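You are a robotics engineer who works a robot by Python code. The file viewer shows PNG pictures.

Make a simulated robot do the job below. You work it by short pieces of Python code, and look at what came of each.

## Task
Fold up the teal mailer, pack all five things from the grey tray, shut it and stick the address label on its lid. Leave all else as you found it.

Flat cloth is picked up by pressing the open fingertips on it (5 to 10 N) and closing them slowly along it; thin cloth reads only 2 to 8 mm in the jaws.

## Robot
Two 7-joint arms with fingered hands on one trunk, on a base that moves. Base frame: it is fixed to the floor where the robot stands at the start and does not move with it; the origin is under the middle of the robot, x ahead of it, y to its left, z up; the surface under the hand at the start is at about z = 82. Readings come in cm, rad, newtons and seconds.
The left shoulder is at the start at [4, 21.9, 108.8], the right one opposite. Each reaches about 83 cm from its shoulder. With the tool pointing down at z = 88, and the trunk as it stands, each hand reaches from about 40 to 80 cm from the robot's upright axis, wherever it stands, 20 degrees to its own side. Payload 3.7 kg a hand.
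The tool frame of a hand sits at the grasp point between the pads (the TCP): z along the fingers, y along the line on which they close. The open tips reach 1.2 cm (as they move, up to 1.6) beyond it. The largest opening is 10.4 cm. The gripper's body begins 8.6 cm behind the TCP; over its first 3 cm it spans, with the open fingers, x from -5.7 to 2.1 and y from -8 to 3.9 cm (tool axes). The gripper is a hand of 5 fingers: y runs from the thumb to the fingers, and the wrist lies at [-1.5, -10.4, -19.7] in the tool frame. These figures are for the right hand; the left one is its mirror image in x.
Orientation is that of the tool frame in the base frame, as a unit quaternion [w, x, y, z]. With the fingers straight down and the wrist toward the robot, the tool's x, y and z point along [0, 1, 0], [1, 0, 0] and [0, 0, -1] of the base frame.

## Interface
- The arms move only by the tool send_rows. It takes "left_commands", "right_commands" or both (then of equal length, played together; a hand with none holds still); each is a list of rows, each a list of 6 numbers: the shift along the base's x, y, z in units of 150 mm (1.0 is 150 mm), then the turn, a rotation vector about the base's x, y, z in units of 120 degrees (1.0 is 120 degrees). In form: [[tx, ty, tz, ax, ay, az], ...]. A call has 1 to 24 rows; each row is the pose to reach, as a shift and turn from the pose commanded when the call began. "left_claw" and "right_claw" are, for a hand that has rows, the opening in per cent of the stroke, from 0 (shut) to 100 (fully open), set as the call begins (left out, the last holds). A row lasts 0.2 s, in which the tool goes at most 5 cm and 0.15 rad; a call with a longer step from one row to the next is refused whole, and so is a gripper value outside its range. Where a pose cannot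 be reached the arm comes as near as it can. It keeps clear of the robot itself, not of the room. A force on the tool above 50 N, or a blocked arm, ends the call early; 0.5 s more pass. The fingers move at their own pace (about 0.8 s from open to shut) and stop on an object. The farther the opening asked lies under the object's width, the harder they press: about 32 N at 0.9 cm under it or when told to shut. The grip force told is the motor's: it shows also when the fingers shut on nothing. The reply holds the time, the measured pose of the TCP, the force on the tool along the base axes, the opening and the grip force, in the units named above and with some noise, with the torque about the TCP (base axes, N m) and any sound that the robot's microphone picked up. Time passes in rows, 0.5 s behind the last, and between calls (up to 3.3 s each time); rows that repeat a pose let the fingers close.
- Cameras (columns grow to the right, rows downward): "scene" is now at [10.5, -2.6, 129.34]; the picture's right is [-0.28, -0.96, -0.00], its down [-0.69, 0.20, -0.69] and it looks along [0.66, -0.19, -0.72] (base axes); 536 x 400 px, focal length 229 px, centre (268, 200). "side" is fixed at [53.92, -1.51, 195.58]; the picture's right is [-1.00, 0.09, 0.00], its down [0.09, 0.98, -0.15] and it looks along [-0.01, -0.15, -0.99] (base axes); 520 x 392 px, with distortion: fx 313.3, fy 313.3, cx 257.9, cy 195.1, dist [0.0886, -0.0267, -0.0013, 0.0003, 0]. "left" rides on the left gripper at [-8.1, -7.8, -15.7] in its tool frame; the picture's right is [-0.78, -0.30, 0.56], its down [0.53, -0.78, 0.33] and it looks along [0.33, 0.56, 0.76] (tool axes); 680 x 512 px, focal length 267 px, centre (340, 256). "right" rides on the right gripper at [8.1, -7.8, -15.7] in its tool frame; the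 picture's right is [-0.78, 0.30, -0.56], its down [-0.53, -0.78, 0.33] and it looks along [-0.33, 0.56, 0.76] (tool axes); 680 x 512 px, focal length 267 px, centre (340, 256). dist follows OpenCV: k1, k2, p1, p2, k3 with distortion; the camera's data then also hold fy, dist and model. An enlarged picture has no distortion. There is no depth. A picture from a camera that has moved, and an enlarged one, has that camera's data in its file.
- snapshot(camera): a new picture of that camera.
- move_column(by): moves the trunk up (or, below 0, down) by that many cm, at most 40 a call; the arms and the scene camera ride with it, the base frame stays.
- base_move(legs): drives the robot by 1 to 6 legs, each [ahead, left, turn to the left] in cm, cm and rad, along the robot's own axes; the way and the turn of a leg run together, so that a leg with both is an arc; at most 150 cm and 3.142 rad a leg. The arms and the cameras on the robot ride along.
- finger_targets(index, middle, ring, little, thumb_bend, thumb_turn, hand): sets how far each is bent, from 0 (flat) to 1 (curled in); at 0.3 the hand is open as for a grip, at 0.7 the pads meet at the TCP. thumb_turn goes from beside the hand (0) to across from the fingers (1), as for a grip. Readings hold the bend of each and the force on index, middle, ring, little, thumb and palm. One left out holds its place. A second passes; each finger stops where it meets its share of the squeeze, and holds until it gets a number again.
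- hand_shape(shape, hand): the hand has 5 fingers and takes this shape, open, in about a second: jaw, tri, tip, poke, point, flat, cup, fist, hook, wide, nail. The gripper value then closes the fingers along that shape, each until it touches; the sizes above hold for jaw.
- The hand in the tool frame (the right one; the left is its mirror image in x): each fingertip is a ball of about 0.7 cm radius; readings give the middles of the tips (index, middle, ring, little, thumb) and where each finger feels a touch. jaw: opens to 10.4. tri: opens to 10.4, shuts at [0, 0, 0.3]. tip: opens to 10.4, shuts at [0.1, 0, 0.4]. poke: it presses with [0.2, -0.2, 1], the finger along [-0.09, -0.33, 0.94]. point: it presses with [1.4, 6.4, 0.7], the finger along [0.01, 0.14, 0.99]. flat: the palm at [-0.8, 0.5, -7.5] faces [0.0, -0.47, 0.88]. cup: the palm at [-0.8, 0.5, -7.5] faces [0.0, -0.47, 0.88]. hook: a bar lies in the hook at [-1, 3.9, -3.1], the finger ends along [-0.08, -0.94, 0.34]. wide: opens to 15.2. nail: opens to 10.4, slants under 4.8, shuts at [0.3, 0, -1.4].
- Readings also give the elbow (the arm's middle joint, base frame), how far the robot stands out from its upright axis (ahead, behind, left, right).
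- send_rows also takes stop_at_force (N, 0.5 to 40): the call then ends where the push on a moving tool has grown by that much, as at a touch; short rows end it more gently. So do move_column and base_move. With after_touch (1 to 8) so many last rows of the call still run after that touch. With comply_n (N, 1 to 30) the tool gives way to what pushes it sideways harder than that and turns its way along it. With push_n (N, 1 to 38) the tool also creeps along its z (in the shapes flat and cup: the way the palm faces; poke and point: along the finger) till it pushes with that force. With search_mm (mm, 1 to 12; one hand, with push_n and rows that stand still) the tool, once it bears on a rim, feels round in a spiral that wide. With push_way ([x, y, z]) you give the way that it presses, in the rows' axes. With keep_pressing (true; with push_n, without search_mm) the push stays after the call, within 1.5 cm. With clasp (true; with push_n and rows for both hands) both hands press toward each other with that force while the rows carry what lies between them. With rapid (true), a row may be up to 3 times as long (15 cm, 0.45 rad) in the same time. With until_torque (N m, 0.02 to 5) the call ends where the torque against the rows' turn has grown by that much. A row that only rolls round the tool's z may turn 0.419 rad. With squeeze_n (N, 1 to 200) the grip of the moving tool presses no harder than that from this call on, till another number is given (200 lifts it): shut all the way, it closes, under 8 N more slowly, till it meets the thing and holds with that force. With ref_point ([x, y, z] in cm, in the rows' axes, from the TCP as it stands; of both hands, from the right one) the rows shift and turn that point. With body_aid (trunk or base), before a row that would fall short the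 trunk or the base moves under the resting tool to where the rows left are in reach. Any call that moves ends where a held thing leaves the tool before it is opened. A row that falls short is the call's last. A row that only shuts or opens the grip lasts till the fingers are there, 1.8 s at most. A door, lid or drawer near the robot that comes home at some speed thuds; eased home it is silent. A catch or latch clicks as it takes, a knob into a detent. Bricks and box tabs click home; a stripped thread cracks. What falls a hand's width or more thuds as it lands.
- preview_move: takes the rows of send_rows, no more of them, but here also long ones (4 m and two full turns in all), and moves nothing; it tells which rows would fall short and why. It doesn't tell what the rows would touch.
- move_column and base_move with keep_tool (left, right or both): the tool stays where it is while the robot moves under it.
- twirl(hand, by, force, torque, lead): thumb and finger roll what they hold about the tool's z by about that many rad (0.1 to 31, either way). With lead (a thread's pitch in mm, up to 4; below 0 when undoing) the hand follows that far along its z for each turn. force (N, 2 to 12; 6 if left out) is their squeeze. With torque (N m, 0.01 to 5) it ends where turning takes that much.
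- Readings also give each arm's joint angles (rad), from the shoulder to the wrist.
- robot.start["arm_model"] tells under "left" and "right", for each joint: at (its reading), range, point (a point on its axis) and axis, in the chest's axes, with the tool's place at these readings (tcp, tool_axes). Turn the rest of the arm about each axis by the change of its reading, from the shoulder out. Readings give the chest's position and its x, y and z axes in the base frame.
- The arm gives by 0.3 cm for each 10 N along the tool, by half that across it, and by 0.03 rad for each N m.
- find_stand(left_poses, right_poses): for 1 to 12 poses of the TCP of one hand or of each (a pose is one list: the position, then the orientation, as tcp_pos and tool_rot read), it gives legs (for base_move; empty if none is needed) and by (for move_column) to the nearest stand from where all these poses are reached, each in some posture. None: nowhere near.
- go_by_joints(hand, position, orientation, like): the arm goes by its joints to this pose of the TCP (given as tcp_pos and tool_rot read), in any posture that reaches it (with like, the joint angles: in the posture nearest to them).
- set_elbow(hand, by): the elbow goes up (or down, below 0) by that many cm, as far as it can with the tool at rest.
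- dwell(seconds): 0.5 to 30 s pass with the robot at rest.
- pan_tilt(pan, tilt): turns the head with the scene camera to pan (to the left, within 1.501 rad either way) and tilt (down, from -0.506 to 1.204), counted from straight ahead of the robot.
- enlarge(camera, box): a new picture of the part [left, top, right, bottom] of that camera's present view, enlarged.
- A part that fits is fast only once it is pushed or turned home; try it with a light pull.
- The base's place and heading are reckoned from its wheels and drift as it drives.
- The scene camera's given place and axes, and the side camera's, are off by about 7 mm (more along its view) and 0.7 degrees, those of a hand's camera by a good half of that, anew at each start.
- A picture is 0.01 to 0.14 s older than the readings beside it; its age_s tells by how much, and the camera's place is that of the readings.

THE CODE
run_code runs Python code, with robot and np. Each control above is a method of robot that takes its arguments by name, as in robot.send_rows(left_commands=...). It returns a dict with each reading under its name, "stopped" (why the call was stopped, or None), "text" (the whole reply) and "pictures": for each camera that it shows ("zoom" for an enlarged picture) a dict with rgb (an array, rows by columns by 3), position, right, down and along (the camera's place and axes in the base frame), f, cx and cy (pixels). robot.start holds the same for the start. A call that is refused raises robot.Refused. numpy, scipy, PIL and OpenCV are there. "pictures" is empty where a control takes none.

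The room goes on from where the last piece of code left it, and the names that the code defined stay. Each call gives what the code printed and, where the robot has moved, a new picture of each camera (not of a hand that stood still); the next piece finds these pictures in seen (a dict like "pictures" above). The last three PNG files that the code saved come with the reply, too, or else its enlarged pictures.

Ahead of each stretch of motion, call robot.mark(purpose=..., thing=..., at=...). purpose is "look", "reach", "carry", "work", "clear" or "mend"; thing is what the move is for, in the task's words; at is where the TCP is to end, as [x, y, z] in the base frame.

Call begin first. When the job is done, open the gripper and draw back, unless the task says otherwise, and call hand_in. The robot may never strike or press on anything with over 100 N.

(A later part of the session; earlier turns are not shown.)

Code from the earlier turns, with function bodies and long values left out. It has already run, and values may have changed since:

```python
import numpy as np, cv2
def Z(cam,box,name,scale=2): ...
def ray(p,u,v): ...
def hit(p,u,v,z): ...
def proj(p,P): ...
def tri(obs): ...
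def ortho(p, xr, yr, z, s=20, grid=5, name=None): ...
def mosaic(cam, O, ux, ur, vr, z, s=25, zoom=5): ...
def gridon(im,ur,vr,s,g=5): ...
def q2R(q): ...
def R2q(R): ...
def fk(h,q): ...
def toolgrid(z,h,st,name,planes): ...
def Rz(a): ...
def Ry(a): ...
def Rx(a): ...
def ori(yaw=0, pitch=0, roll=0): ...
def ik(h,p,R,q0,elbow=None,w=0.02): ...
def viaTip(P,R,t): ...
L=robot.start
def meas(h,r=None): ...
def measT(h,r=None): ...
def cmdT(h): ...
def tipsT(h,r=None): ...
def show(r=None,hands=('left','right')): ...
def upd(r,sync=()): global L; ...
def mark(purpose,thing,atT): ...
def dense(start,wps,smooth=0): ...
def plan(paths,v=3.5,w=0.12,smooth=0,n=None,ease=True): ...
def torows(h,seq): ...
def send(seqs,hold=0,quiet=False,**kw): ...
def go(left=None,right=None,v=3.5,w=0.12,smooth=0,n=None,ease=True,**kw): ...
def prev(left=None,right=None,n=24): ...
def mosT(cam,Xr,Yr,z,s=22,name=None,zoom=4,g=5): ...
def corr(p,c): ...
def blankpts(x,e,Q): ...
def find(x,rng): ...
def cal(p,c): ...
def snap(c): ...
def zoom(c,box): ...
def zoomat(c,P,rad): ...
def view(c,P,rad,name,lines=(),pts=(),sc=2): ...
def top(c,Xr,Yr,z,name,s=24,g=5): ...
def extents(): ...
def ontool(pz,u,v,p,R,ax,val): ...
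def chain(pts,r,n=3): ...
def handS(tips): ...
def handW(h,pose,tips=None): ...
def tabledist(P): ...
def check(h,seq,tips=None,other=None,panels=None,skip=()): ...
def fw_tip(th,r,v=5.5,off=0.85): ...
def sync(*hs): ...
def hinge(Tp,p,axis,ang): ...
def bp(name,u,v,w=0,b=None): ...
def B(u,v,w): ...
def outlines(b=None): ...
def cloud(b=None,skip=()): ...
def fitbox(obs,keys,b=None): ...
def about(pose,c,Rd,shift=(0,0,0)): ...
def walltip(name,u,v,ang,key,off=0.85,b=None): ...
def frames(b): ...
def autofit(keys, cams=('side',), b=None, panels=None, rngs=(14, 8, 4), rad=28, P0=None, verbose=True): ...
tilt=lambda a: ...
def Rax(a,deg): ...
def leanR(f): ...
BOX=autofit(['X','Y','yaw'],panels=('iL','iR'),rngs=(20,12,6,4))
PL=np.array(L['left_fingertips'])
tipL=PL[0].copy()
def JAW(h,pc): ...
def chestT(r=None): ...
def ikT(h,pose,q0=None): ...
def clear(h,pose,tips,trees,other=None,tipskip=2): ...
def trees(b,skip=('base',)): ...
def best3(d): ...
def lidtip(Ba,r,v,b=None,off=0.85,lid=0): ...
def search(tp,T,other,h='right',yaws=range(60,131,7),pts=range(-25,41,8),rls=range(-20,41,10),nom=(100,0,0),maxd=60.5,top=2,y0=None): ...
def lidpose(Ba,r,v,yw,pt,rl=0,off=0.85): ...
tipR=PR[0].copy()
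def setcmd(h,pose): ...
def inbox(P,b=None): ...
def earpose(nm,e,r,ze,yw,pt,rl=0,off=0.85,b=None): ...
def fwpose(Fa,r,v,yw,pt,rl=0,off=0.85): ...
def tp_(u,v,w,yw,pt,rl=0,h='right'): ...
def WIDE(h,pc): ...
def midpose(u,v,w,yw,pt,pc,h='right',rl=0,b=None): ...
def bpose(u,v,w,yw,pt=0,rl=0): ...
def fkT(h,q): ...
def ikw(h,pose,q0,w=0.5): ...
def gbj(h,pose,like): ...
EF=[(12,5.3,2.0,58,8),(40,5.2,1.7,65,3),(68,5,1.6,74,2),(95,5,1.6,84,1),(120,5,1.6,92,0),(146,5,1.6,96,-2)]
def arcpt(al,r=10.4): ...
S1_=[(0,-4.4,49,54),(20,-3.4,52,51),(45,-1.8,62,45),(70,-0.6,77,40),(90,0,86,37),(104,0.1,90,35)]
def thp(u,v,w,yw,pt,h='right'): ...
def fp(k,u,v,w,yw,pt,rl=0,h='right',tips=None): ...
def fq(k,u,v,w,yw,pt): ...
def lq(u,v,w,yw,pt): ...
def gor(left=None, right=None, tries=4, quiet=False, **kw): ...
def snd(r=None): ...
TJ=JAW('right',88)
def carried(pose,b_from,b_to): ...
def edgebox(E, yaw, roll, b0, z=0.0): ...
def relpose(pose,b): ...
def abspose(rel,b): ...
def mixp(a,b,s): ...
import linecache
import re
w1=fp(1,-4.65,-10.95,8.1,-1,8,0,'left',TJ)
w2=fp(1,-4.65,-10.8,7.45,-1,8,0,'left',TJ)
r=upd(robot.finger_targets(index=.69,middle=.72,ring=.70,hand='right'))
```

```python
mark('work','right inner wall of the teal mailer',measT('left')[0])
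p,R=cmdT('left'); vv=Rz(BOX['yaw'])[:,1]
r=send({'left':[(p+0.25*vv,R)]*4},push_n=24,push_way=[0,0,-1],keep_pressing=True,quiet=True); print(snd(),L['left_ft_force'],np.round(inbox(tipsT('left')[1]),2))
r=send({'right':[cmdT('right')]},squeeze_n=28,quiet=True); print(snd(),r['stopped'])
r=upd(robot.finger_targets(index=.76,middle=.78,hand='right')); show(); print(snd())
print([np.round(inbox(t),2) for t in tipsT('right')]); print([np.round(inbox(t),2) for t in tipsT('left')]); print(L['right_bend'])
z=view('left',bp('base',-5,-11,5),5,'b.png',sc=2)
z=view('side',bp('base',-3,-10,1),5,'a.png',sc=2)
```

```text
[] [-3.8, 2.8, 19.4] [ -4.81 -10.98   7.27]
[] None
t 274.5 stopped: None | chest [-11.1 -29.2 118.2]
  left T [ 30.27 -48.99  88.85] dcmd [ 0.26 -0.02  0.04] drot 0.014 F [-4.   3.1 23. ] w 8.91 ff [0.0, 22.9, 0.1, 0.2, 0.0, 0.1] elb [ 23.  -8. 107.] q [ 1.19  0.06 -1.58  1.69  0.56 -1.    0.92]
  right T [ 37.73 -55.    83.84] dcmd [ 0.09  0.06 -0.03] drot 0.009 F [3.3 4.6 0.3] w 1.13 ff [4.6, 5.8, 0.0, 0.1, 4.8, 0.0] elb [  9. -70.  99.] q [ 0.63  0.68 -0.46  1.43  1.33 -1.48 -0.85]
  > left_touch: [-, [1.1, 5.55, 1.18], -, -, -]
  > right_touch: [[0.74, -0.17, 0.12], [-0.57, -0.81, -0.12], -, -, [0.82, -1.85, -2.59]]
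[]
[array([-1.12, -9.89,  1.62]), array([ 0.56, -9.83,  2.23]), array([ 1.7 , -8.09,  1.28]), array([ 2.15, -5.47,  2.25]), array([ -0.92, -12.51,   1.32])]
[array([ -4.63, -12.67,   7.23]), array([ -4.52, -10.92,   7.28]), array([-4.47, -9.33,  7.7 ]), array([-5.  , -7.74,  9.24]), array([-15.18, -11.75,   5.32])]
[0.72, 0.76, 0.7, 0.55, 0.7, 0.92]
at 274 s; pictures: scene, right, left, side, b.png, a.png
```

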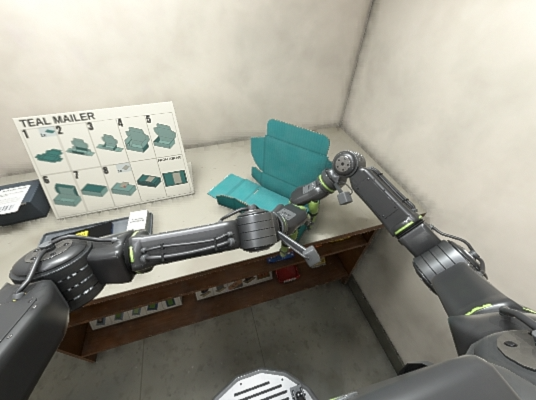

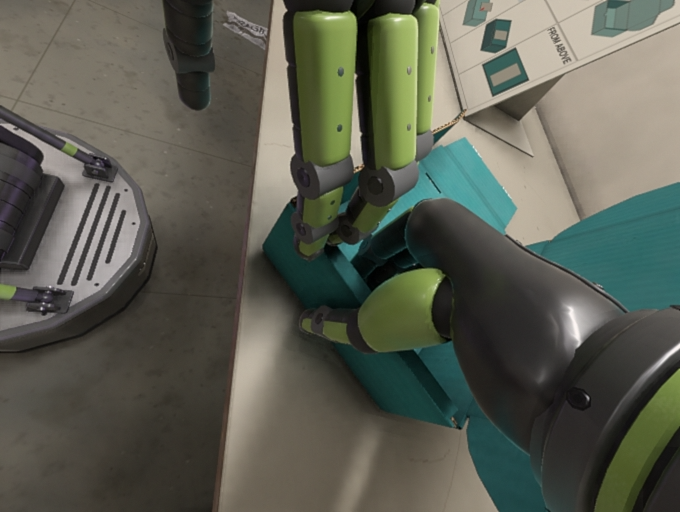

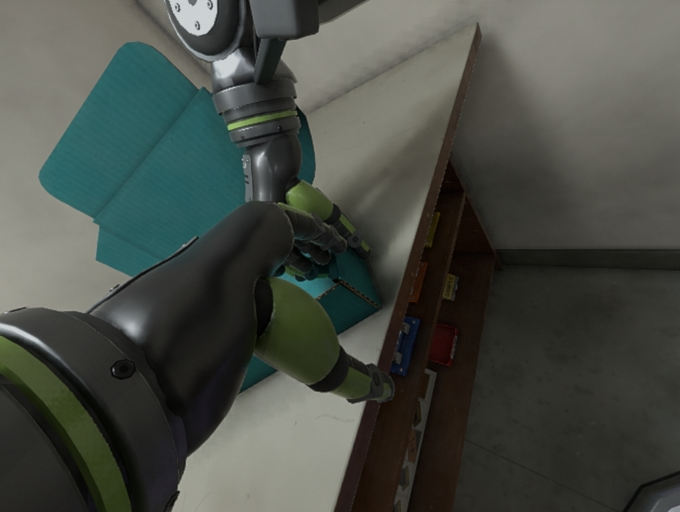

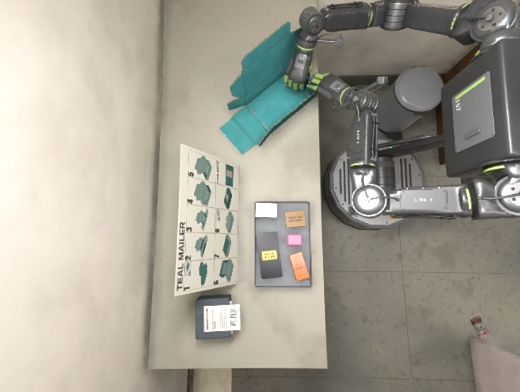

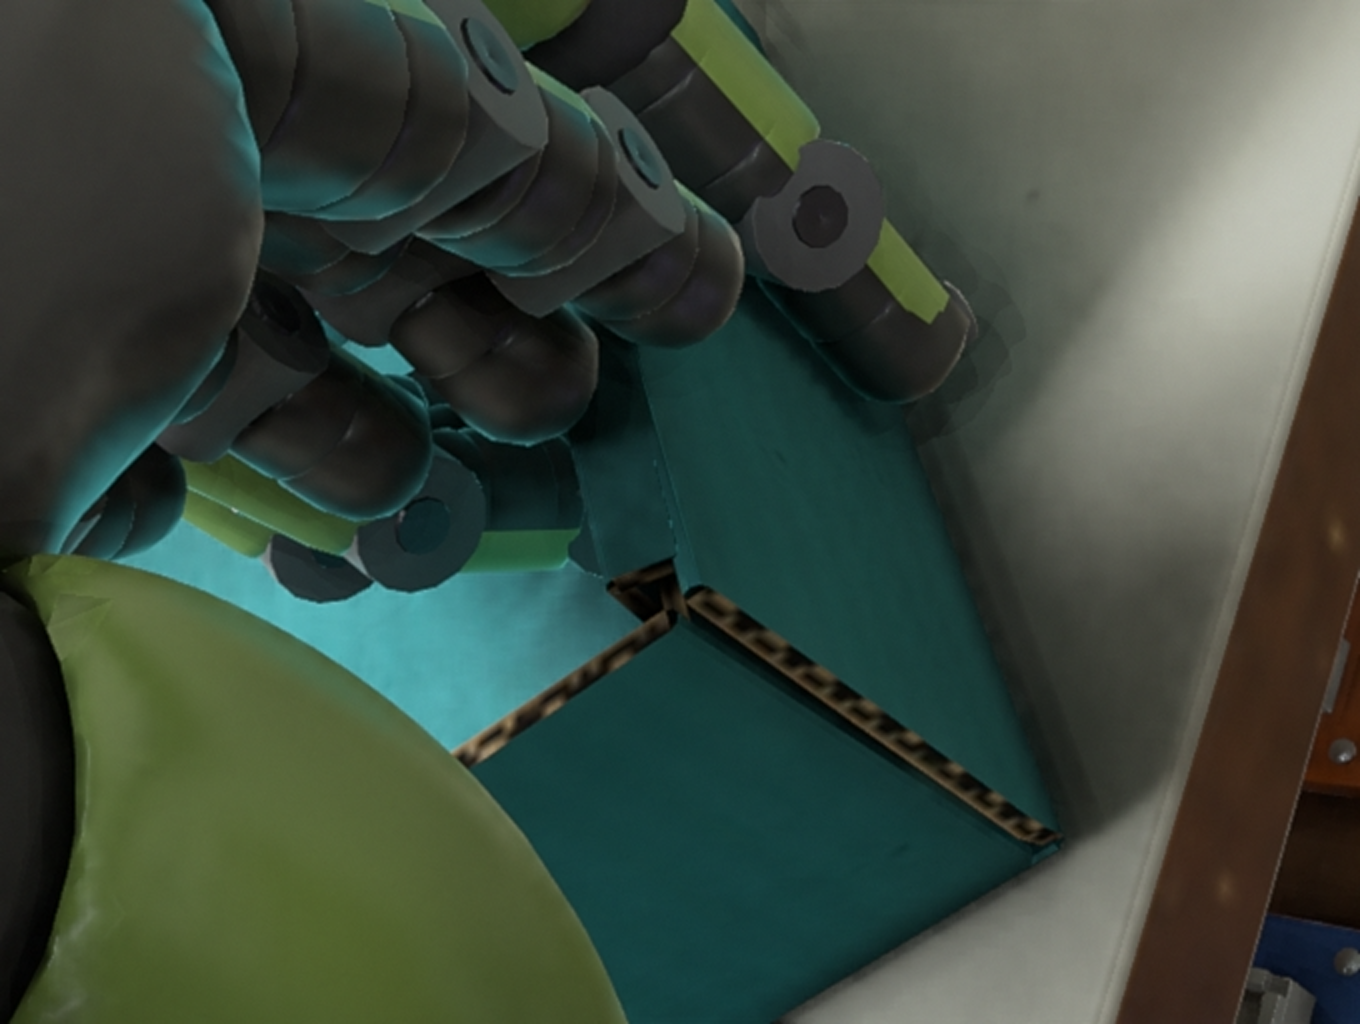

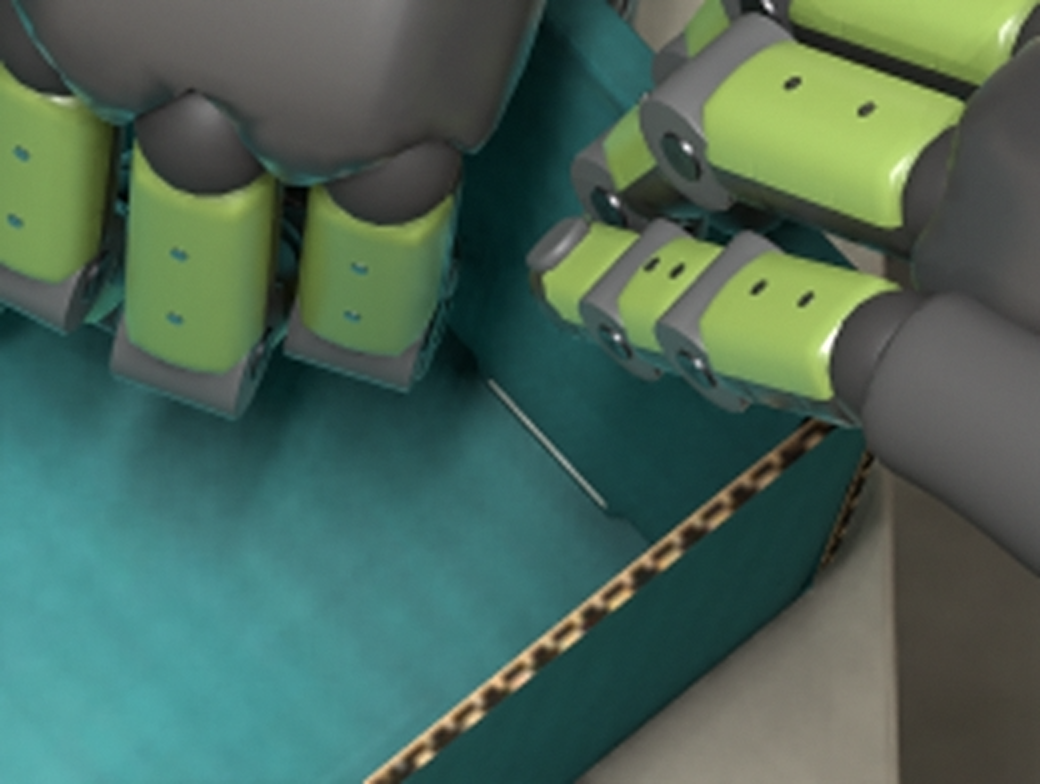

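```python
r=upd(robot.finger_targets(index=.84,middle=.85,hand='right')); show(); print(snd())
print([np.round(inbox(t),2) for t in tipsT('right')]); print([np.round(inbox(t),2) for t in tipsT('left')]); print(L['right_bend'])
z=view('left',bp('base',-5,-11,5),5,'b.png',sc=2)
z=view('side',bp('base',-3,-10,1),5,'a.png',sc=2)
```

```text
t 275.8 stopped: None | chest [-11.1 -29.2 118.2]
  left T [ 30.29 -49.01  88.84] dcmd [ 0.27 -0.04  0.03] drot 0.015 F [-4.2  2.8 23.8] w 8.89 ff [0.0, 23.5, 0.1, 0.1, 0.0, 0.0] elb [ 23.  -8. 107.] q [ 1.19  0.06 -1.58  1.68  0.56 -1.    0.92]
  right T [ 37.73 -54.95  83.81] dcmd [ 0.09  0.11 -0.06] drot 0.006 F [5.  4.5 0.4] w 0.63 ff [5.4, 6.9, 0.0, 0.0, 6.3, 0.0] elb [  9. -70.  99.] q [ 0.64  0.68 -0.46  1.43  1.33 -1.48 -0.85]
  > left_touch: [-, [1.14, 5.49, 1.17], -, -, -]
  > right_touch: [[1.07, -0.62, -0.16], [-0.54, -1.45, -0.67], -, -, [0.9, -1.83, -2.01]]
  > heard: click, click
['heard: click, click']
[array([ -1.1 , -10.51,   1.96]), array([  0.74, -10.13,   2.7 ]), array([ 1.66, -8.06,  1.25]), array([ 2.1 , -5.44,  2.21]), array([ -1.01, -12.5 ,   1.39])]
[array([ -4.61, -12.69,   7.22]), array([ -4.5 , -10.94,   7.26]), array([-4.44, -9.35,  7.69]), array([-4.97, -7.76,  9.23]), array([-15.16, -11.74,   5.31])]
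[0.74, 0.78, 0.7, 0.55, 0.7, 0.92]
at 276 s; pictures: scene, right, side, b.png, a.png
```

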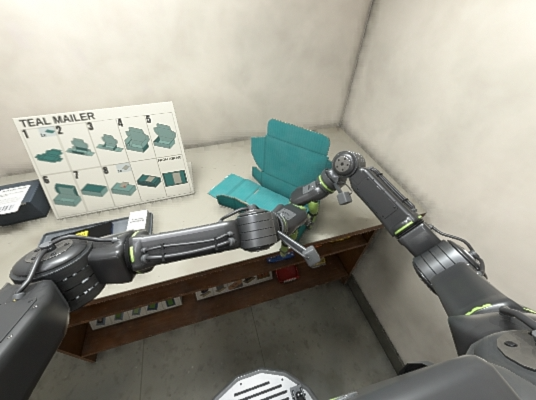

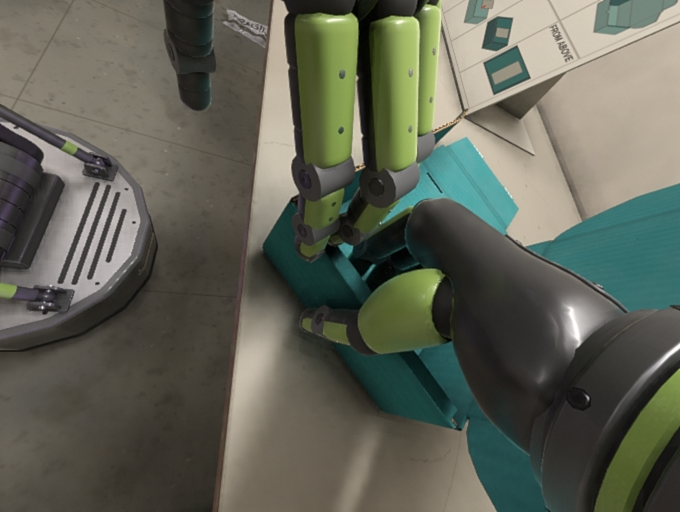

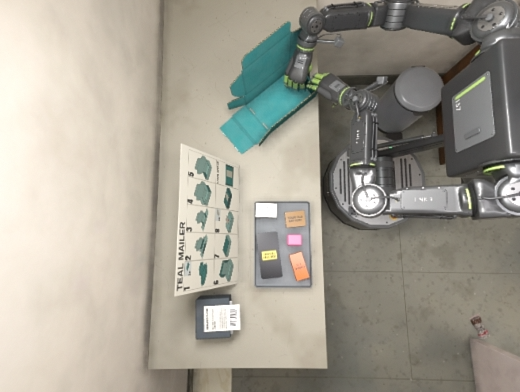

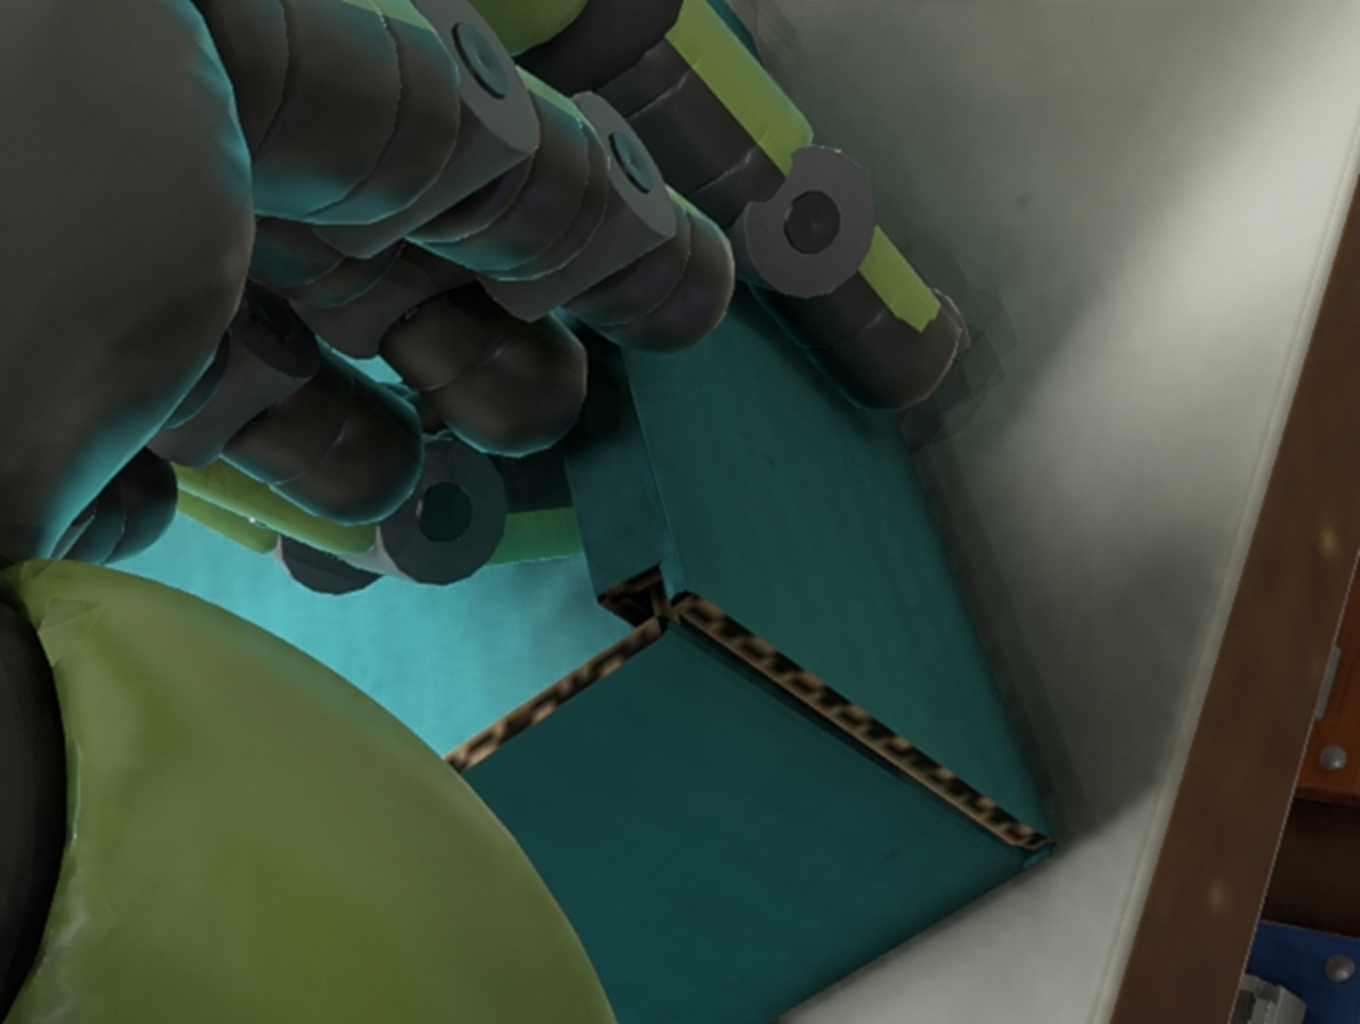

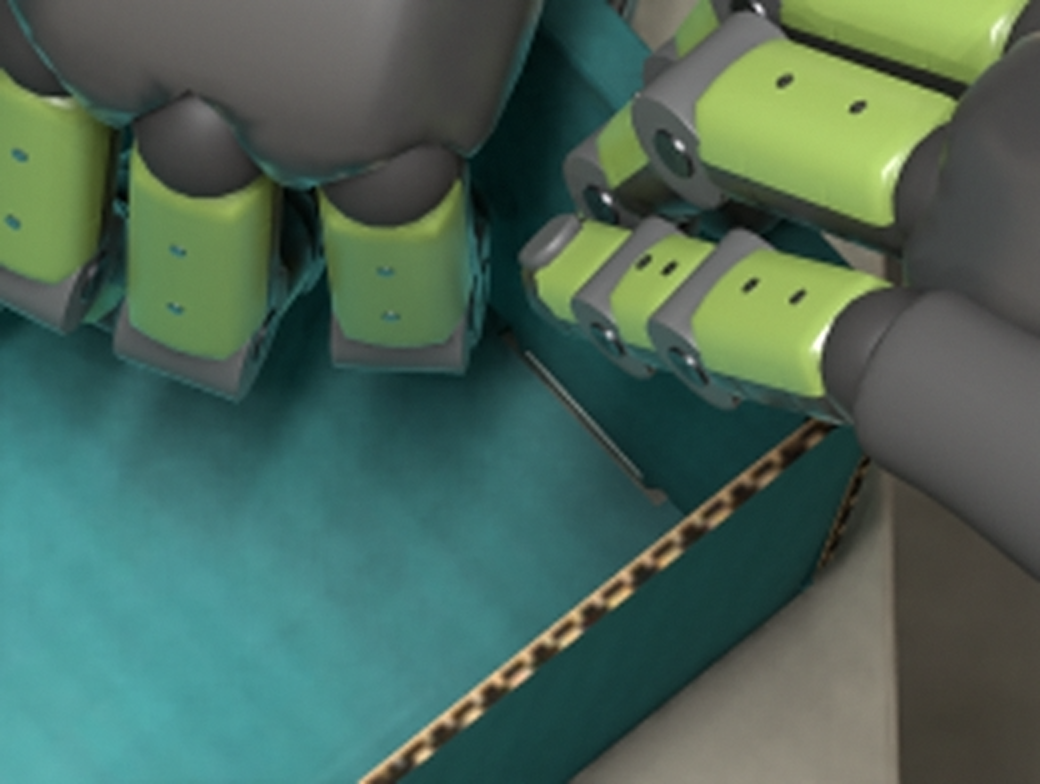

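```python
ks=sorted([k for k in linecache.cache if re.match(r'code\d+$',k)],key=lambda s:int(s[4:]))
print(ks)
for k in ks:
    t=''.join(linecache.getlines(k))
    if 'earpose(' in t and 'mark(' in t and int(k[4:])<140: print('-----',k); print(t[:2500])
```

```text
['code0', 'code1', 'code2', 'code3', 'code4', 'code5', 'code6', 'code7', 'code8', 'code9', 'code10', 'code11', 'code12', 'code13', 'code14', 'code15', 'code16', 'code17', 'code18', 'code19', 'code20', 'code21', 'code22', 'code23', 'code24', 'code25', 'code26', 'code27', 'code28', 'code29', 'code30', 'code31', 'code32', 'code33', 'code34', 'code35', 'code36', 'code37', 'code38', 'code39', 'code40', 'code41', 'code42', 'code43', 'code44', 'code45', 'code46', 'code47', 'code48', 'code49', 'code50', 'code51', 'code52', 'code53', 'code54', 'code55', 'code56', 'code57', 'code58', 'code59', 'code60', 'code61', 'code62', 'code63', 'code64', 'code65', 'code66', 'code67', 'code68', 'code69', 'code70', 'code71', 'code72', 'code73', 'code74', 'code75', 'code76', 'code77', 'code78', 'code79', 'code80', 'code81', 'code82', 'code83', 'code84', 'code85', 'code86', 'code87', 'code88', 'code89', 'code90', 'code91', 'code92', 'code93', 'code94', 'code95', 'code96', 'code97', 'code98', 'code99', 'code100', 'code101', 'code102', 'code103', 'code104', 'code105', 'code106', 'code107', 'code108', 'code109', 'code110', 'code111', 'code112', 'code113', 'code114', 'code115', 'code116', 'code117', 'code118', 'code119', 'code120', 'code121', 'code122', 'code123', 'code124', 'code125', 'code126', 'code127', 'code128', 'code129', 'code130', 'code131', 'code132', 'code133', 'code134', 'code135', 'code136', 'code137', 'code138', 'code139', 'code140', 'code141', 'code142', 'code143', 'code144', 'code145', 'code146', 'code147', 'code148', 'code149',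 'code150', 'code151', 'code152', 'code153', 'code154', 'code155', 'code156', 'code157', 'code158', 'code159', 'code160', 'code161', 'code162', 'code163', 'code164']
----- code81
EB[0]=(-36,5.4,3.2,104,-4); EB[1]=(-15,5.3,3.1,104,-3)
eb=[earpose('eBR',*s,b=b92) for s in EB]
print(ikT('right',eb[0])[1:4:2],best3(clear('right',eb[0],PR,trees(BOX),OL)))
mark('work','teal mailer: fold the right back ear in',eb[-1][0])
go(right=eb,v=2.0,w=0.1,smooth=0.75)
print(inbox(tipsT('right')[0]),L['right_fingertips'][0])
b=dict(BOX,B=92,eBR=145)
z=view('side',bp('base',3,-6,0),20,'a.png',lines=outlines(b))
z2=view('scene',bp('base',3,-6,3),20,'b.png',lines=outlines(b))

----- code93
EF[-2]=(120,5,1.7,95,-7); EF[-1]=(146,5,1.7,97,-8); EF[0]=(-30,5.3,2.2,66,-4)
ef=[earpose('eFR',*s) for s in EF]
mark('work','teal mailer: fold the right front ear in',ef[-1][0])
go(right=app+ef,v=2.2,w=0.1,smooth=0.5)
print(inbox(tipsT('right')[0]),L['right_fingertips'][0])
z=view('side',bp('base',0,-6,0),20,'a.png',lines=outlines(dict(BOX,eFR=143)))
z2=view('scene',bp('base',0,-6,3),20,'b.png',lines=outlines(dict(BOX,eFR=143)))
at 276 s; pictures: none, as the robot has not moved
```

```python
BOX.update(tR=90,iR=90,sR=90,F=86.5)
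Bnow=autofit(('X','Y','yaw','B','lid'),('side','scene'),BOX,panels=('iL','dL','tuck','eBL')); BOX.update(Bnow)
print(tipL,tipR); print(np.round(PL,2))
def WL(pc): return JAW('left',pc/0.68)
def midL(u,v,w,yw,pt,pc=68,rl=0): return viaTip(bp('base',u,v,w),ori(BOX['yaw']+yw,pt,rl),WL(pc)[1])
def arcL(al,r=10.4): a=np.radians(al); return 11.28+r*np.cos(a), r*np.sin(a)
def chk(h,poses,tips,tr=None,oth=None,q=None,tipskip=0,lab=None):
    for i,p in enumerate(poses):
        q,e,pts,mg=ikT(h,p,q); t=tr[i] if isinstance(tr,list) else (tr or {})
        c=clear(h,p,tips,t,oth,tipskip=tipskip)
        print(lab[i] if lab else i,np.round(p[0],1),best3(c),('oth %.1f'%c['other'] if oth is not None else ''),'ik %.2f mg %.2f'%(e,mg),q.round(1),'elb',pts[3].round(0),'wr',pts[5].round(0))
    return q
BF=dict(BOX,X=37.4,Y=-38.5,yaw=30)
BOX.update(BF)
holdR=bpose(-7.16,-2.5,1.25,0,0)
print('R hold'); chk('right',[holdR],JAW('right',0),trees(BOX))
OR=handW('right',holdR,JAW('right',0))
EBL=[(-36,5.4,2.6,-104,-4),(-15,5.3,2.4,-104,-3),(10,5.2,2.2,-102,-1),(35,5.1,2,-96,-2),(60,5,1.8,-88,-3),(85,5,1.8,-79,-4),(110,5,1.8,-69,-5),(130,5,1.8,-61,-6),(152,5,1.8,-54,-7)]
eb=[earpose('eBL',*s) for s in EBL]
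print('back ear'); q=chk('left',eb,PL,[trees(dict(BOX,eBL=max(s[0],-27)),()) for s in EBL],OR,tipskip=2,lab=[s[0] for s in EBL])
EFL=[(s[0],s[1],s[2],-s[3],s[4]) for s in EF]; ef=[earpose('eFL',*s,b=dict(BOX,F=90)) for s in EFL]
print('front ear'); q=chk('left',ef,PL,[trees(dict(BOX,F=90,eBL=90,eFL=max(s[0],-16)),()) for s in EFL],OR,q,tipskip=2,lab=[s[0] for s in EFL])
R2L=[midL(-10.3,24,4.2,-48,28),midL(-11,24,-2.2,-44,50),midL(-4.4,21.8,-3.1,-48,55)]
st1=[midL(u,*arcL(al),-yw,pt) for al,u,yw,pt in S1_]
print('under'); q=chk('left',R2L+st1,WL(68),trees(dict(BOX,eBL=90,eFL=90),()),OR,q)
BOX.update(Bnow)
```

```text
{'X': 45.71, 'Y': -48.96, 'yaw': -49.95, 'B': 86.39, 'lid': -2.11} [85, 75] med res 0.25
[-1.18  9.65 -2.4 ] [ 1.2   9.55 -2.46]
[[-1.18  9.65 -2.4 ]
 [ 0.98 -0.7  -5.71]
 [ 2.51 -1.   -6.29]
 [ 3.63 -0.79 -6.67]
 [-1.39  3.1  -2.59]]
R hold
0 [ 32.4 -44.2  83.4] F -0.0, table 0.1, iR 2.9  ik 0.00 mg 0.46 [ 0.5  0.8 -0.8  2.1  0.7 -1.1  0.4] elb [  5. -73.  99.] wr [ 24. -51. 103.]
back ear
-36 [ 38.1 -10.3  82.9] eBL 0.3, table 1.7, sL 4.4 oth 21.6 ik 0.00 mg 0.92 [ 0.9  0.8 -1.1  1.5  1.5 -1.1 -0.8] elb [ 12.  15. 105.] wr [ 37.  -1. 103.]
-15 [ 36.1 -10.2  82.6] eBL -0.2, table 1.6, sL 3.1 oth 21.3 ik 0.00 mg 0.90 [ 0.9  0.9 -1.1  1.6  1.5 -1.1 -0.7] elb [ 11.  16. 105.] wr [ 35.  -1. 103.]
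10 [ 33.6 -11.2  82.2] eBL 0.3, table 1.5, sL 2.2 oth 20.3 ik 0.00 mg 0.78 [ 0.8  0.9 -1.   1.7  1.5 -1.  -0.7] elb [  9.  17. 104.] wr [ 32.  -1. 102.]
35 [ 31.  -13.   82.3] eBL 0.6, table 1.5, iL 1.8 oth 18.7 ik 0.00 mg 0.63 [ 0.8  0.9 -1.1  1.9  1.3 -0.9 -0.4] elb [  8.  17. 105.] wr [ 28.  -3. 102.]
60 [ 29.  -15.5  82.4] eBL 0.8, table 1.4, iL 1.8 oth 16.7 ik 0.00 mg 0.50 [ 0.8  0.9 -1.1  2.   1.1 -1.  -0. ] elb [  8.  17. 104.] wr [ 25.  -7. 103.]
85 [ 27.8 -18.5  82.6] eBL 0.9, table 1.4, iL 2.0 oth 14.5 ik 0.00 mg 0.41 [ 0.8  0.9 -1.2  2.1  0.8 -1.   0.4] elb [ 10.  15. 103.] wr [ 23. -11. 103.]
110 [ 27.4 -21.5  82.8] eBL 0.9, table 1.5, sL 2.1 oth 12.7 ik 0.00 mg 0.39 [ 0.9  0.8 -1.3  2.1  0.7 -1.2  0.7] elb [ 12.  13. 103.] wr [ 22. -15. 103.]
130 [ 27.8 -23.6  82.9] eBL 0.9, table 1.4, base 2.1 oth 9.3 ik 0.00 mg 0.41 [ 1.   0.7 -1.5  2.1  0.6 -1.2  0.9] elb [ 15.  11. 104.] wr [ 21. -18. 104.]
152 [ 29.  -25.2  83. ] eBL 0.8, table 1.3, base 2.1 oth 6.1 ik 0.00 mg 0.47 [ 1.1  0.6 -1.5  2.   0.6 -1.3  1.1] elb [ 18.   8. 105.] wr [ 22. -21. 104.]
front ear
12 [ 15.6 -22.4  80.5] eFL 0.7, iL 1.6, sL 1.8 oth 16.6 ik 0.01 mg 0.05 [ 0.1  0.7 -1.1  2.5 -0.2 -1.3  0.9] elb [-3. 13. 94.] wr [  5. -15.  99.]
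40 [ 18.6 -20.8  81. ] eFL 0.9, iL 1.0, sL 1.6 oth 15.8 ik 0.01 mg 0.10 [ 0.4  0.8 -1.2  2.4  0.2 -1.2  0.8] elb [ 2. 15. 98.] wr [ 10. -13. 100.]
68 [ 22.  -20.6  81.1] iL 0.7, eFL 1.0, tL 1.5 oth 14.2 ik 0.00 mg 0.22 [ 0.5  0.9 -1.2  2.3  0.5 -1.   0.6] elb [  5.  16. 100.] wr [ 15. -12. 100.]
95 [ 25.2 -21.2  81.3] iL 0.8, tL 0.9, sL 0.9 oth 12.1 ik 0.00 mg 0.36 [ 0.6  0.8 -1.2  2.2  0.7 -1.   0.3] elb [  7.  15. 101.] wr [ 20. -12. 101.]
120 [ 27.2 -22.6  81.4] eFL 0.9, sL 1.0, table 1.0 oth 10.0 ik 0.00 mg 0.48 [ 0.7  0.8 -1.2  2.   0.9 -1.   0.1] elb [ 10.  13. 101.] wr [ 24. -13. 101.]
146 [ 27.7 -24.6  81.8] eFL 0.6, table 1.1, sL 1.2 oth 7.8 ik 0.00 mg 0.54 [ 0.8  0.7 -1.2  2.   1.  -1.   0. ] elb [ 12.  11. 101.] wr [ 25. -15. 102.]
under
0 [ 11.  -22.2  84. ] iL 4.6, tL 7.1, sL 7.3 oth 18.5 ik 0.01 mg 0.01 [-0.3  0.8 -1.3  2.5 -1.1 -1.2  1.2] elb [-13.  13.  95.] wr [ -6. -15.  96.]
1 [ 11.6 -23.3  75.8] iL 3.3, tL 6.6, sL 6.7 oth 23.0 ik 0.00 mg 0.62 [-0.2  0.6 -1.4  1.9 -1.8 -1.2  1.9] elb [-12.  10.  92.] wr [ -9. -17.  80.]
2 [ 18.8 -21.7  74.5] iL 0.6, tL 3.1, sL 3.5 oth 21.4 ik 0.00 mg 0.74 [-0.   0.7 -1.4  1.8 -1.7 -1.1  2.1] elb [-7. 11. 92.] wr [ -2. -13.  77.]
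3 [ 18.8 -21.7  77.7] iL -0.6, tL 1.5, sL 2.2 oth 20.9 ik 0.00 mg 0.59 [-0.1  0.7 -1.3  1.9 -1.7 -1.1  2. ] elb [-8. 13. 93.] wr [ -2. -13.  81.]
4 [ 19.8 -21.5  81.4] iL 2.8, tL 3.3, sL 3.6 oth 19.3 ik 0.00 mg 0.40 [-0.1  0.8 -1.2  2.1 -1.5 -0.9  1.9] elb [-8. 15. 95.] wr [  0. -12.  86.]
5 [ 22.2 -21.8  85.7] iL 0.8, eFL 6.2, tL 6.6 oth 16.6 ik 0.00 mg 0.21 [-0.1  0.9 -1.   2.3 -1.1 -0.6  1.6] elb [-7. 17. 98.] wr [ 5. -9. 92.]
6 [ 25.4 -23.2  88.5] iL 1.5, eFL 4.5, tL 5.0 oth 14.0 ik 0.00 mg 0.22 [ 0.3  1.  -1.   2.3 -0.4 -0.3  1.2] elb [ -1.  19. 101.] wr [12. -7. 97.]
7 [ 28.1 -25.2  89.4] iL 2.6, tL 3.4, sL 3.8 oth 11.0 ik 0.00 mg 0.33 [ 0.6  1.  -1.2  2.2  0.2 -0.2  0.7] elb [  4.  18. 103.] wr [18. -8. 99.]
8 [ 29.6 -27.   89.3] tL 2.7, iL 2.7, sL 2.8 oth 8.6 ik 0.00 mg 0.41 [ 0.6  0.9 -1.2  2.1  0.7 -0.3  0.2] elb [  7.  16. 102.] wr [21. -9. 99.]
at 276 s; pictures: 797_zoom.png, 799_zoom.png
```

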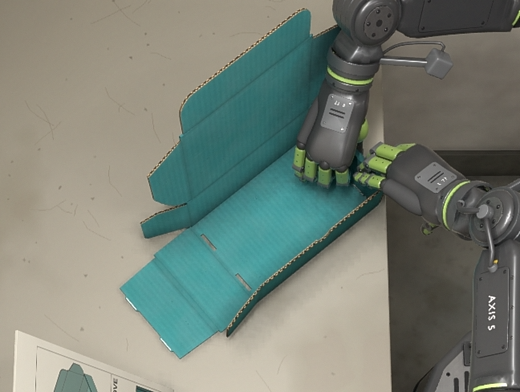

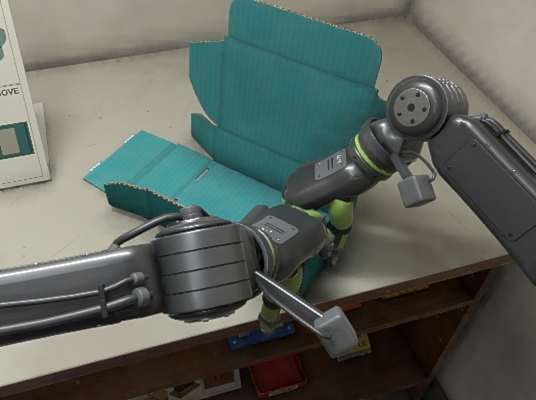

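```python
BF=dict(Bnow,X=38.0,Y=-38.5,yaw=29,F=90)
BOX.update(BF)
holdR=bpose(-7.16,-2.5,1.25,0,0); OR=handW('right',holdR,JAW('right',0))
q0=np.array([0.9,0.8,-1.3,2.1,0.7,-1.2,0.7])
for yw0 in (-85,-100,-112):
    EFL=[(-30,5.3,2.2,yw0,-4),(-5,5.3,1.9,yw0,-5),(20,5.2,1.8,yw0,-6),(45,5.1,1.8,yw0,-6),(70,5,1.8,(2*yw0-97)/3,-6),(95,5,1.8,(yw0-97)/2,-6),(120,5,1.8,-97,-7),(148,5,1.8,-97,-8)]
    ef=[earpose('eFL',*s) for s in EFL]
    print('front ear',yw0); q=chk('left',ef[:5],PL,[trees(dict(BOX,eBL=90,eFL=max(s[0],-16)),()) for s in EFL],OR,q0,tipskip=2,lab=[s[0] for s in EFL])
for yw in (-70,-85):
    R2L=[midL(-2.5,28,4.2,yw,28),midL(-2.5,28,-2.2,yw,48),midL(-2,21.8,-3.1,yw,53)]
    S1L=[(0,-2,yw,52),(20,-1.8,yw,49),(45,-1.2,(2*yw-90)/3,44),(70,-0.6,(yw-180)/3,39),(90,0,-89,36),(104,0.1,-90,35)]
    st1=[midL(u,*arcL(al),y_,pt) for al,u,y_,pt in S1L]
    print('under',yw); q=chk('left',R2L+st1,WL(68),trees(dict(BOX,eBL=90,eFL=90),()),OR,q0)
BOX.update(Bnow)
```

```text
front ear -85
-30 [ 16.9 -21.5  82.7] eFL 0.8, iL 3.1, sL 3.7 oth 14.9 ik 0.01 mg 0.11 [ 0.7  0.9 -1.3  2.4  0.6 -1.1  0.5] elb [  8.  16. 102.] wr [ 13. -13. 103.]
-5 [ 18.2 -19.6  82.6] eFL -0.0, sL 2.2, tL 2.4 oth 16.4 ik 0.01 mg 0.14 [ 0.7  0.9 -1.3  2.4  0.7 -1.1  0.4] elb [  7.  17. 103.] wr [ 15. -12. 103.]
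20 [ 20.2 -18.5  82.6] eFL 0.4, sL 1.9, tL 1.9 oth 16.4 ik 0.00 mg 0.20 [ 0.7  0.9 -1.3  2.3  0.8 -1.1  0.4] elb [  7.  17. 104.] wr [ 17. -11. 103.]
45 [ 22.4 -18.3  82.6] eFL 0.7, sL 1.9, iL 1.9 oth 15.5 ik 0.00 mg 0.27 [ 0.8  0.9 -1.3  2.2  0.8 -1.1  0.3] elb [  8.  17. 104.] wr [ 19. -11. 103.]
70 [ 25.1 -18.9  82.6] eFL 0.9, sL 1.9, iL 1.9 oth 14.0 ik 0.00 mg 0.38 [ 0.8  0.9 -1.3  2.1  1.  -1.   0.2] elb [ 10.  16. 104.] wr [ 22. -11. 103.]
front ear -100
-30 [ 19.3 -20.7  82.7] eFL 0.3, iL 2.6, sL 3.5 oth 15.1 ik 0.00 mg 0.24 [ 0.8  0.9 -1.3  2.3  0.9 -1.   0.1] elb [  8.  16. 103.] wr [ 18. -12. 103.]
-5 [ 20.6 -18.7  82.6] eFL -0.4, iL 2.0, sL 2.1 oth 16.6 ik 0.00 mg 0.28 [ 0.8  0.9 -1.2  2.2  1.  -1.  -0. ] elb [  8.  17. 104.] wr [ 19. -10. 103.]
20 [ 22.6 -17.6  82.6] eFL 0.1, sL 1.9, tL 1.9 oth 16.4 ik 0.00 mg 0.35 [ 0.8  0.9 -1.2  2.2  1.1 -1.  -0.1] elb [  8.  17. 104.] wr [ 21.  -9. 103.]
45 [ 24.9 -17.5  82.6] eFL 0.5, sL 1.9, iL 1.9 oth 15.5 ik 0.00 mg 0.42 [ 0.8  0.9 -1.2  2.1  1.1 -1.  -0.1] elb [  9.  16. 105.] wr [ 24.  -9. 103.]
70 [ 26.8 -18.3  82.6] eFL 0.8, sL 1.9, iL 1.9 oth 14.0 ik 0.00 mg 0.49 [ 0.9  0.9 -1.2  2.   1.1 -1.  -0.1] elb [ 11.  15. 104.] wr [ 25. -10. 103.]
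front ear -112
-30 [ 21.4 -20.4  82.7] eFL -0.3, iL 2.3, sL 3.4 oth 15.2 ik 0.00 mg 0.37 [ 0.8  0.9 -1.3  2.1  1.2 -1.  -0.3] elb [ 10.  16. 104.] wr [ 22. -11. 103.]
-5 [ 22.7 -18.5  82.6] eFL -0.7, iL 1.9, sL 2.1 oth 16.6 ik 0.00 mg 0.41 [ 0.8  0.9 -1.2  2.1  1.2 -1.  -0.4] elb [  9.  16. 104.] wr [ 23. -10. 103.]
20 [ 24.7 -17.4  82.6] eFL -0.1, sL 1.9, iL 1.9 oth 16.4 ik 0.00 mg 0.48 [ 0.9  0.9 -1.2  2.   1.3 -1.  -0.4] elb [ 10.  16. 105.] wr [ 25.  -9. 103.]
45 [ 26.9 -17.3  82.6] eFL 0.3, sL 1.9, iL 1.9 oth 15.5 ik 0.00 mg 0.56 [ 0.9  0.9 -1.2  1.9  1.3 -1.1 -0.5] elb [ 11.  15. 105.] wr [ 27.  -9. 103.]
70 [ 28.1 -18.1  82.6] eFL 0.7, sL 1.9, iL 1.9 oth 14.0 ik 0.00 mg 0.58 [ 0.9  0.8 -1.2  1.9  1.3 -1.  -0.4] elb [ 12.  15. 105.] wr [ 28. -10. 103.]
under -70
0 [ 17.4 -12.5  84. ] iL 4.5, table 8.5, tL 9.3 oth 24.6 ik 0.01 mg 0.11 [-0.   1.4 -1.   2.4 -1.  -0.4  1.8] elb [ -6.  24. 111.] wr [ 4.  1. 97.]
1 [ 18.3 -13.3  75.9] iL 3.0, table 7.3, tL 8.6 oth 28.0 ik 0.00 mg 0.43 [ 0.4  1.1 -1.7  1.9 -1.9 -0.9  2.6] elb [ -1.  21. 104.] wr [ 3.  2. 81.]
2 [ 22.  -18.7  74.6] iL 0.5, tL 3.5, table 3.8 oth 22.1 ik 0.00 mg 0.46 [ 0.4  0.9 -1.7  1.7 -1.9 -0.9  2.5] elb [ 2. 17. 99.] wr [ 6. -3. 78.]
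3 [ 22.  -18.7  77.8] iL -0.6, tL 2.1, sL 2.7 oth 21.6 ik 0.00 mg 0.53 [ 0.4  1.  -1.6  1.9 -1.8 -0.9  2.5] elb [  1.  18. 101.] wr [ 6. -3. 82.]
4 [ 22.3 -19.1  81.6] iL 2.8, tL 3.5, sL 3.8 oth 20.4 ik 0.00 mg 0.45 [ 0.3  1.1 -1.4  2.1 -1.7 -0.7  2.3] elb [ -2.  20. 102.] wr [ 7. -4. 87.]
5 [ 24.1 -20.2  85.8] iL 1.8, tL 6.6, sL 6.7 oth 17.3 ik 0.00 mg 0.32 [-0.2  1.  -0.6  2.2 -0.9 -0.   1.5] elb [-8. 18. 99.] wr [11. -3. 93.]
6 [ 26.6 -22.5  88.6] iL 1.7, eFL 4.8, dL 5.1 oth 14.2 ik 0.00 mg 0.30 [ 0.5  1.1 -1.1  2.2 -0.2 -0.2  1.1] elb [  1.  20. 104.] wr [16. -5. 97.]
7 [ 29.1 -24.8  89.5] iL 2.8, tL 3.7, dL 4.0 oth 11.0 ik 0.00 mg 0.39 [ 0.7  1.  -1.3  2.1  0.6 -0.2  0.4] elb [  6.  18. 105.] wr [20. -7. 99.]
8 [ 30.4 -26.9  89.3] tL 2.7, iL 2.7, sL 2.8 oth 8.6 ik 0.00 mg 0.45 [ 0.7  0.9 -1.2  2.1  0.9 -0.3  0. ] elb [  7.  16. 102.] wr [22. -9. 99.]
under -85
0 [ 18.3 -11.4  84. ] iL 4.8, table 8.2, tL 9.7 oth 25.0 ik 0.00 mg 0.25 [ 0.1  1.5 -1.   2.3  0.9  0.1 -0.1] elb [ -5.  24. 113.] wr [ 9.  5. 97.]
1 [ 19.  -12.3  75.9] iL 3.4, table 6.6, tL 9.1 oth 28.4 ik 0.00 mg 0.76 [ 0.   1.1 -1.1  1.8  0.5  0.7  0.1] elb [ -5.  21. 103.] wr [ 8.  6. 81.]
2 [ 22.6 -17.8  74.6] iL 0.4, table 3.2, tL 3.8 oth 22.5 ik 0.00 mg 0.89 [ 0.1  0.9 -1.1  1.6  0.4  0.7  0.2] elb [-4. 17. 98.] wr [12.  1. 78.]
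3 [ 22.6 -17.9  77.8] iL -0.6, tL 2.5, sL 3.1 oth 22.0 ik 0.00 mg 0.75 [ 0.1  1.  -1.   1.8  0.4  0.6  0.2] elb [-5. 18. 99.] wr [12.  1. 82.]
4 [ 23.  -18.1  81.6] iL 2.8, tL 3.7, sL 4.1 oth 20.7 ik 0.00 mg 0.57 [ 0.1  1.1 -1.   1.9  0.5  0.4  0.1] elb [ -4.  20. 102.] wr [12.  1. 87.]
5 [ 24.6 -19.6  85.8] iL 2.2, tL 6.6, sL 6.7 oth 17.5 ik 0.00 mg 0.42 [ 0.2  1.1 -1.   2.1  0.5  0.2  0.3] elb [ -2.  21. 103.] wr [14. -1. 93.]
6 [ 26.9 -22.2  88.6] iL 1.7, eFL 4.9, dL 4.9 oth 14.4 ik 0.00 mg 0.36 [ 0.5  1.1 -1.2  2.2  0.7 -0.   0.2] elb [  2.  20. 105.] wr [18. -4. 97.]
7 [ 29.1 -24.8  89.5] iL 2.8, tL 3.7, dL 4.0 oth 11.0 ik 0.00 mg 0.39 [ 0.6  1.  -1.1  2.1  0.9 -0.2  0. ] elb [  4.  18. 102.] wr [20. -7. 99.]
8 [ 30.4 -26.9  89.3] tL 2.7, iL 2.7, sL 2.8 oth 8.6 ik 0.00 mg 0.45 [ 0.5  0.9 -1.   2.1  1.  -0.3 -0.1] elb [  6.  15. 100.] wr [22. -9. 99.]
at 276 s; pictures: none, as the robot has not moved
```

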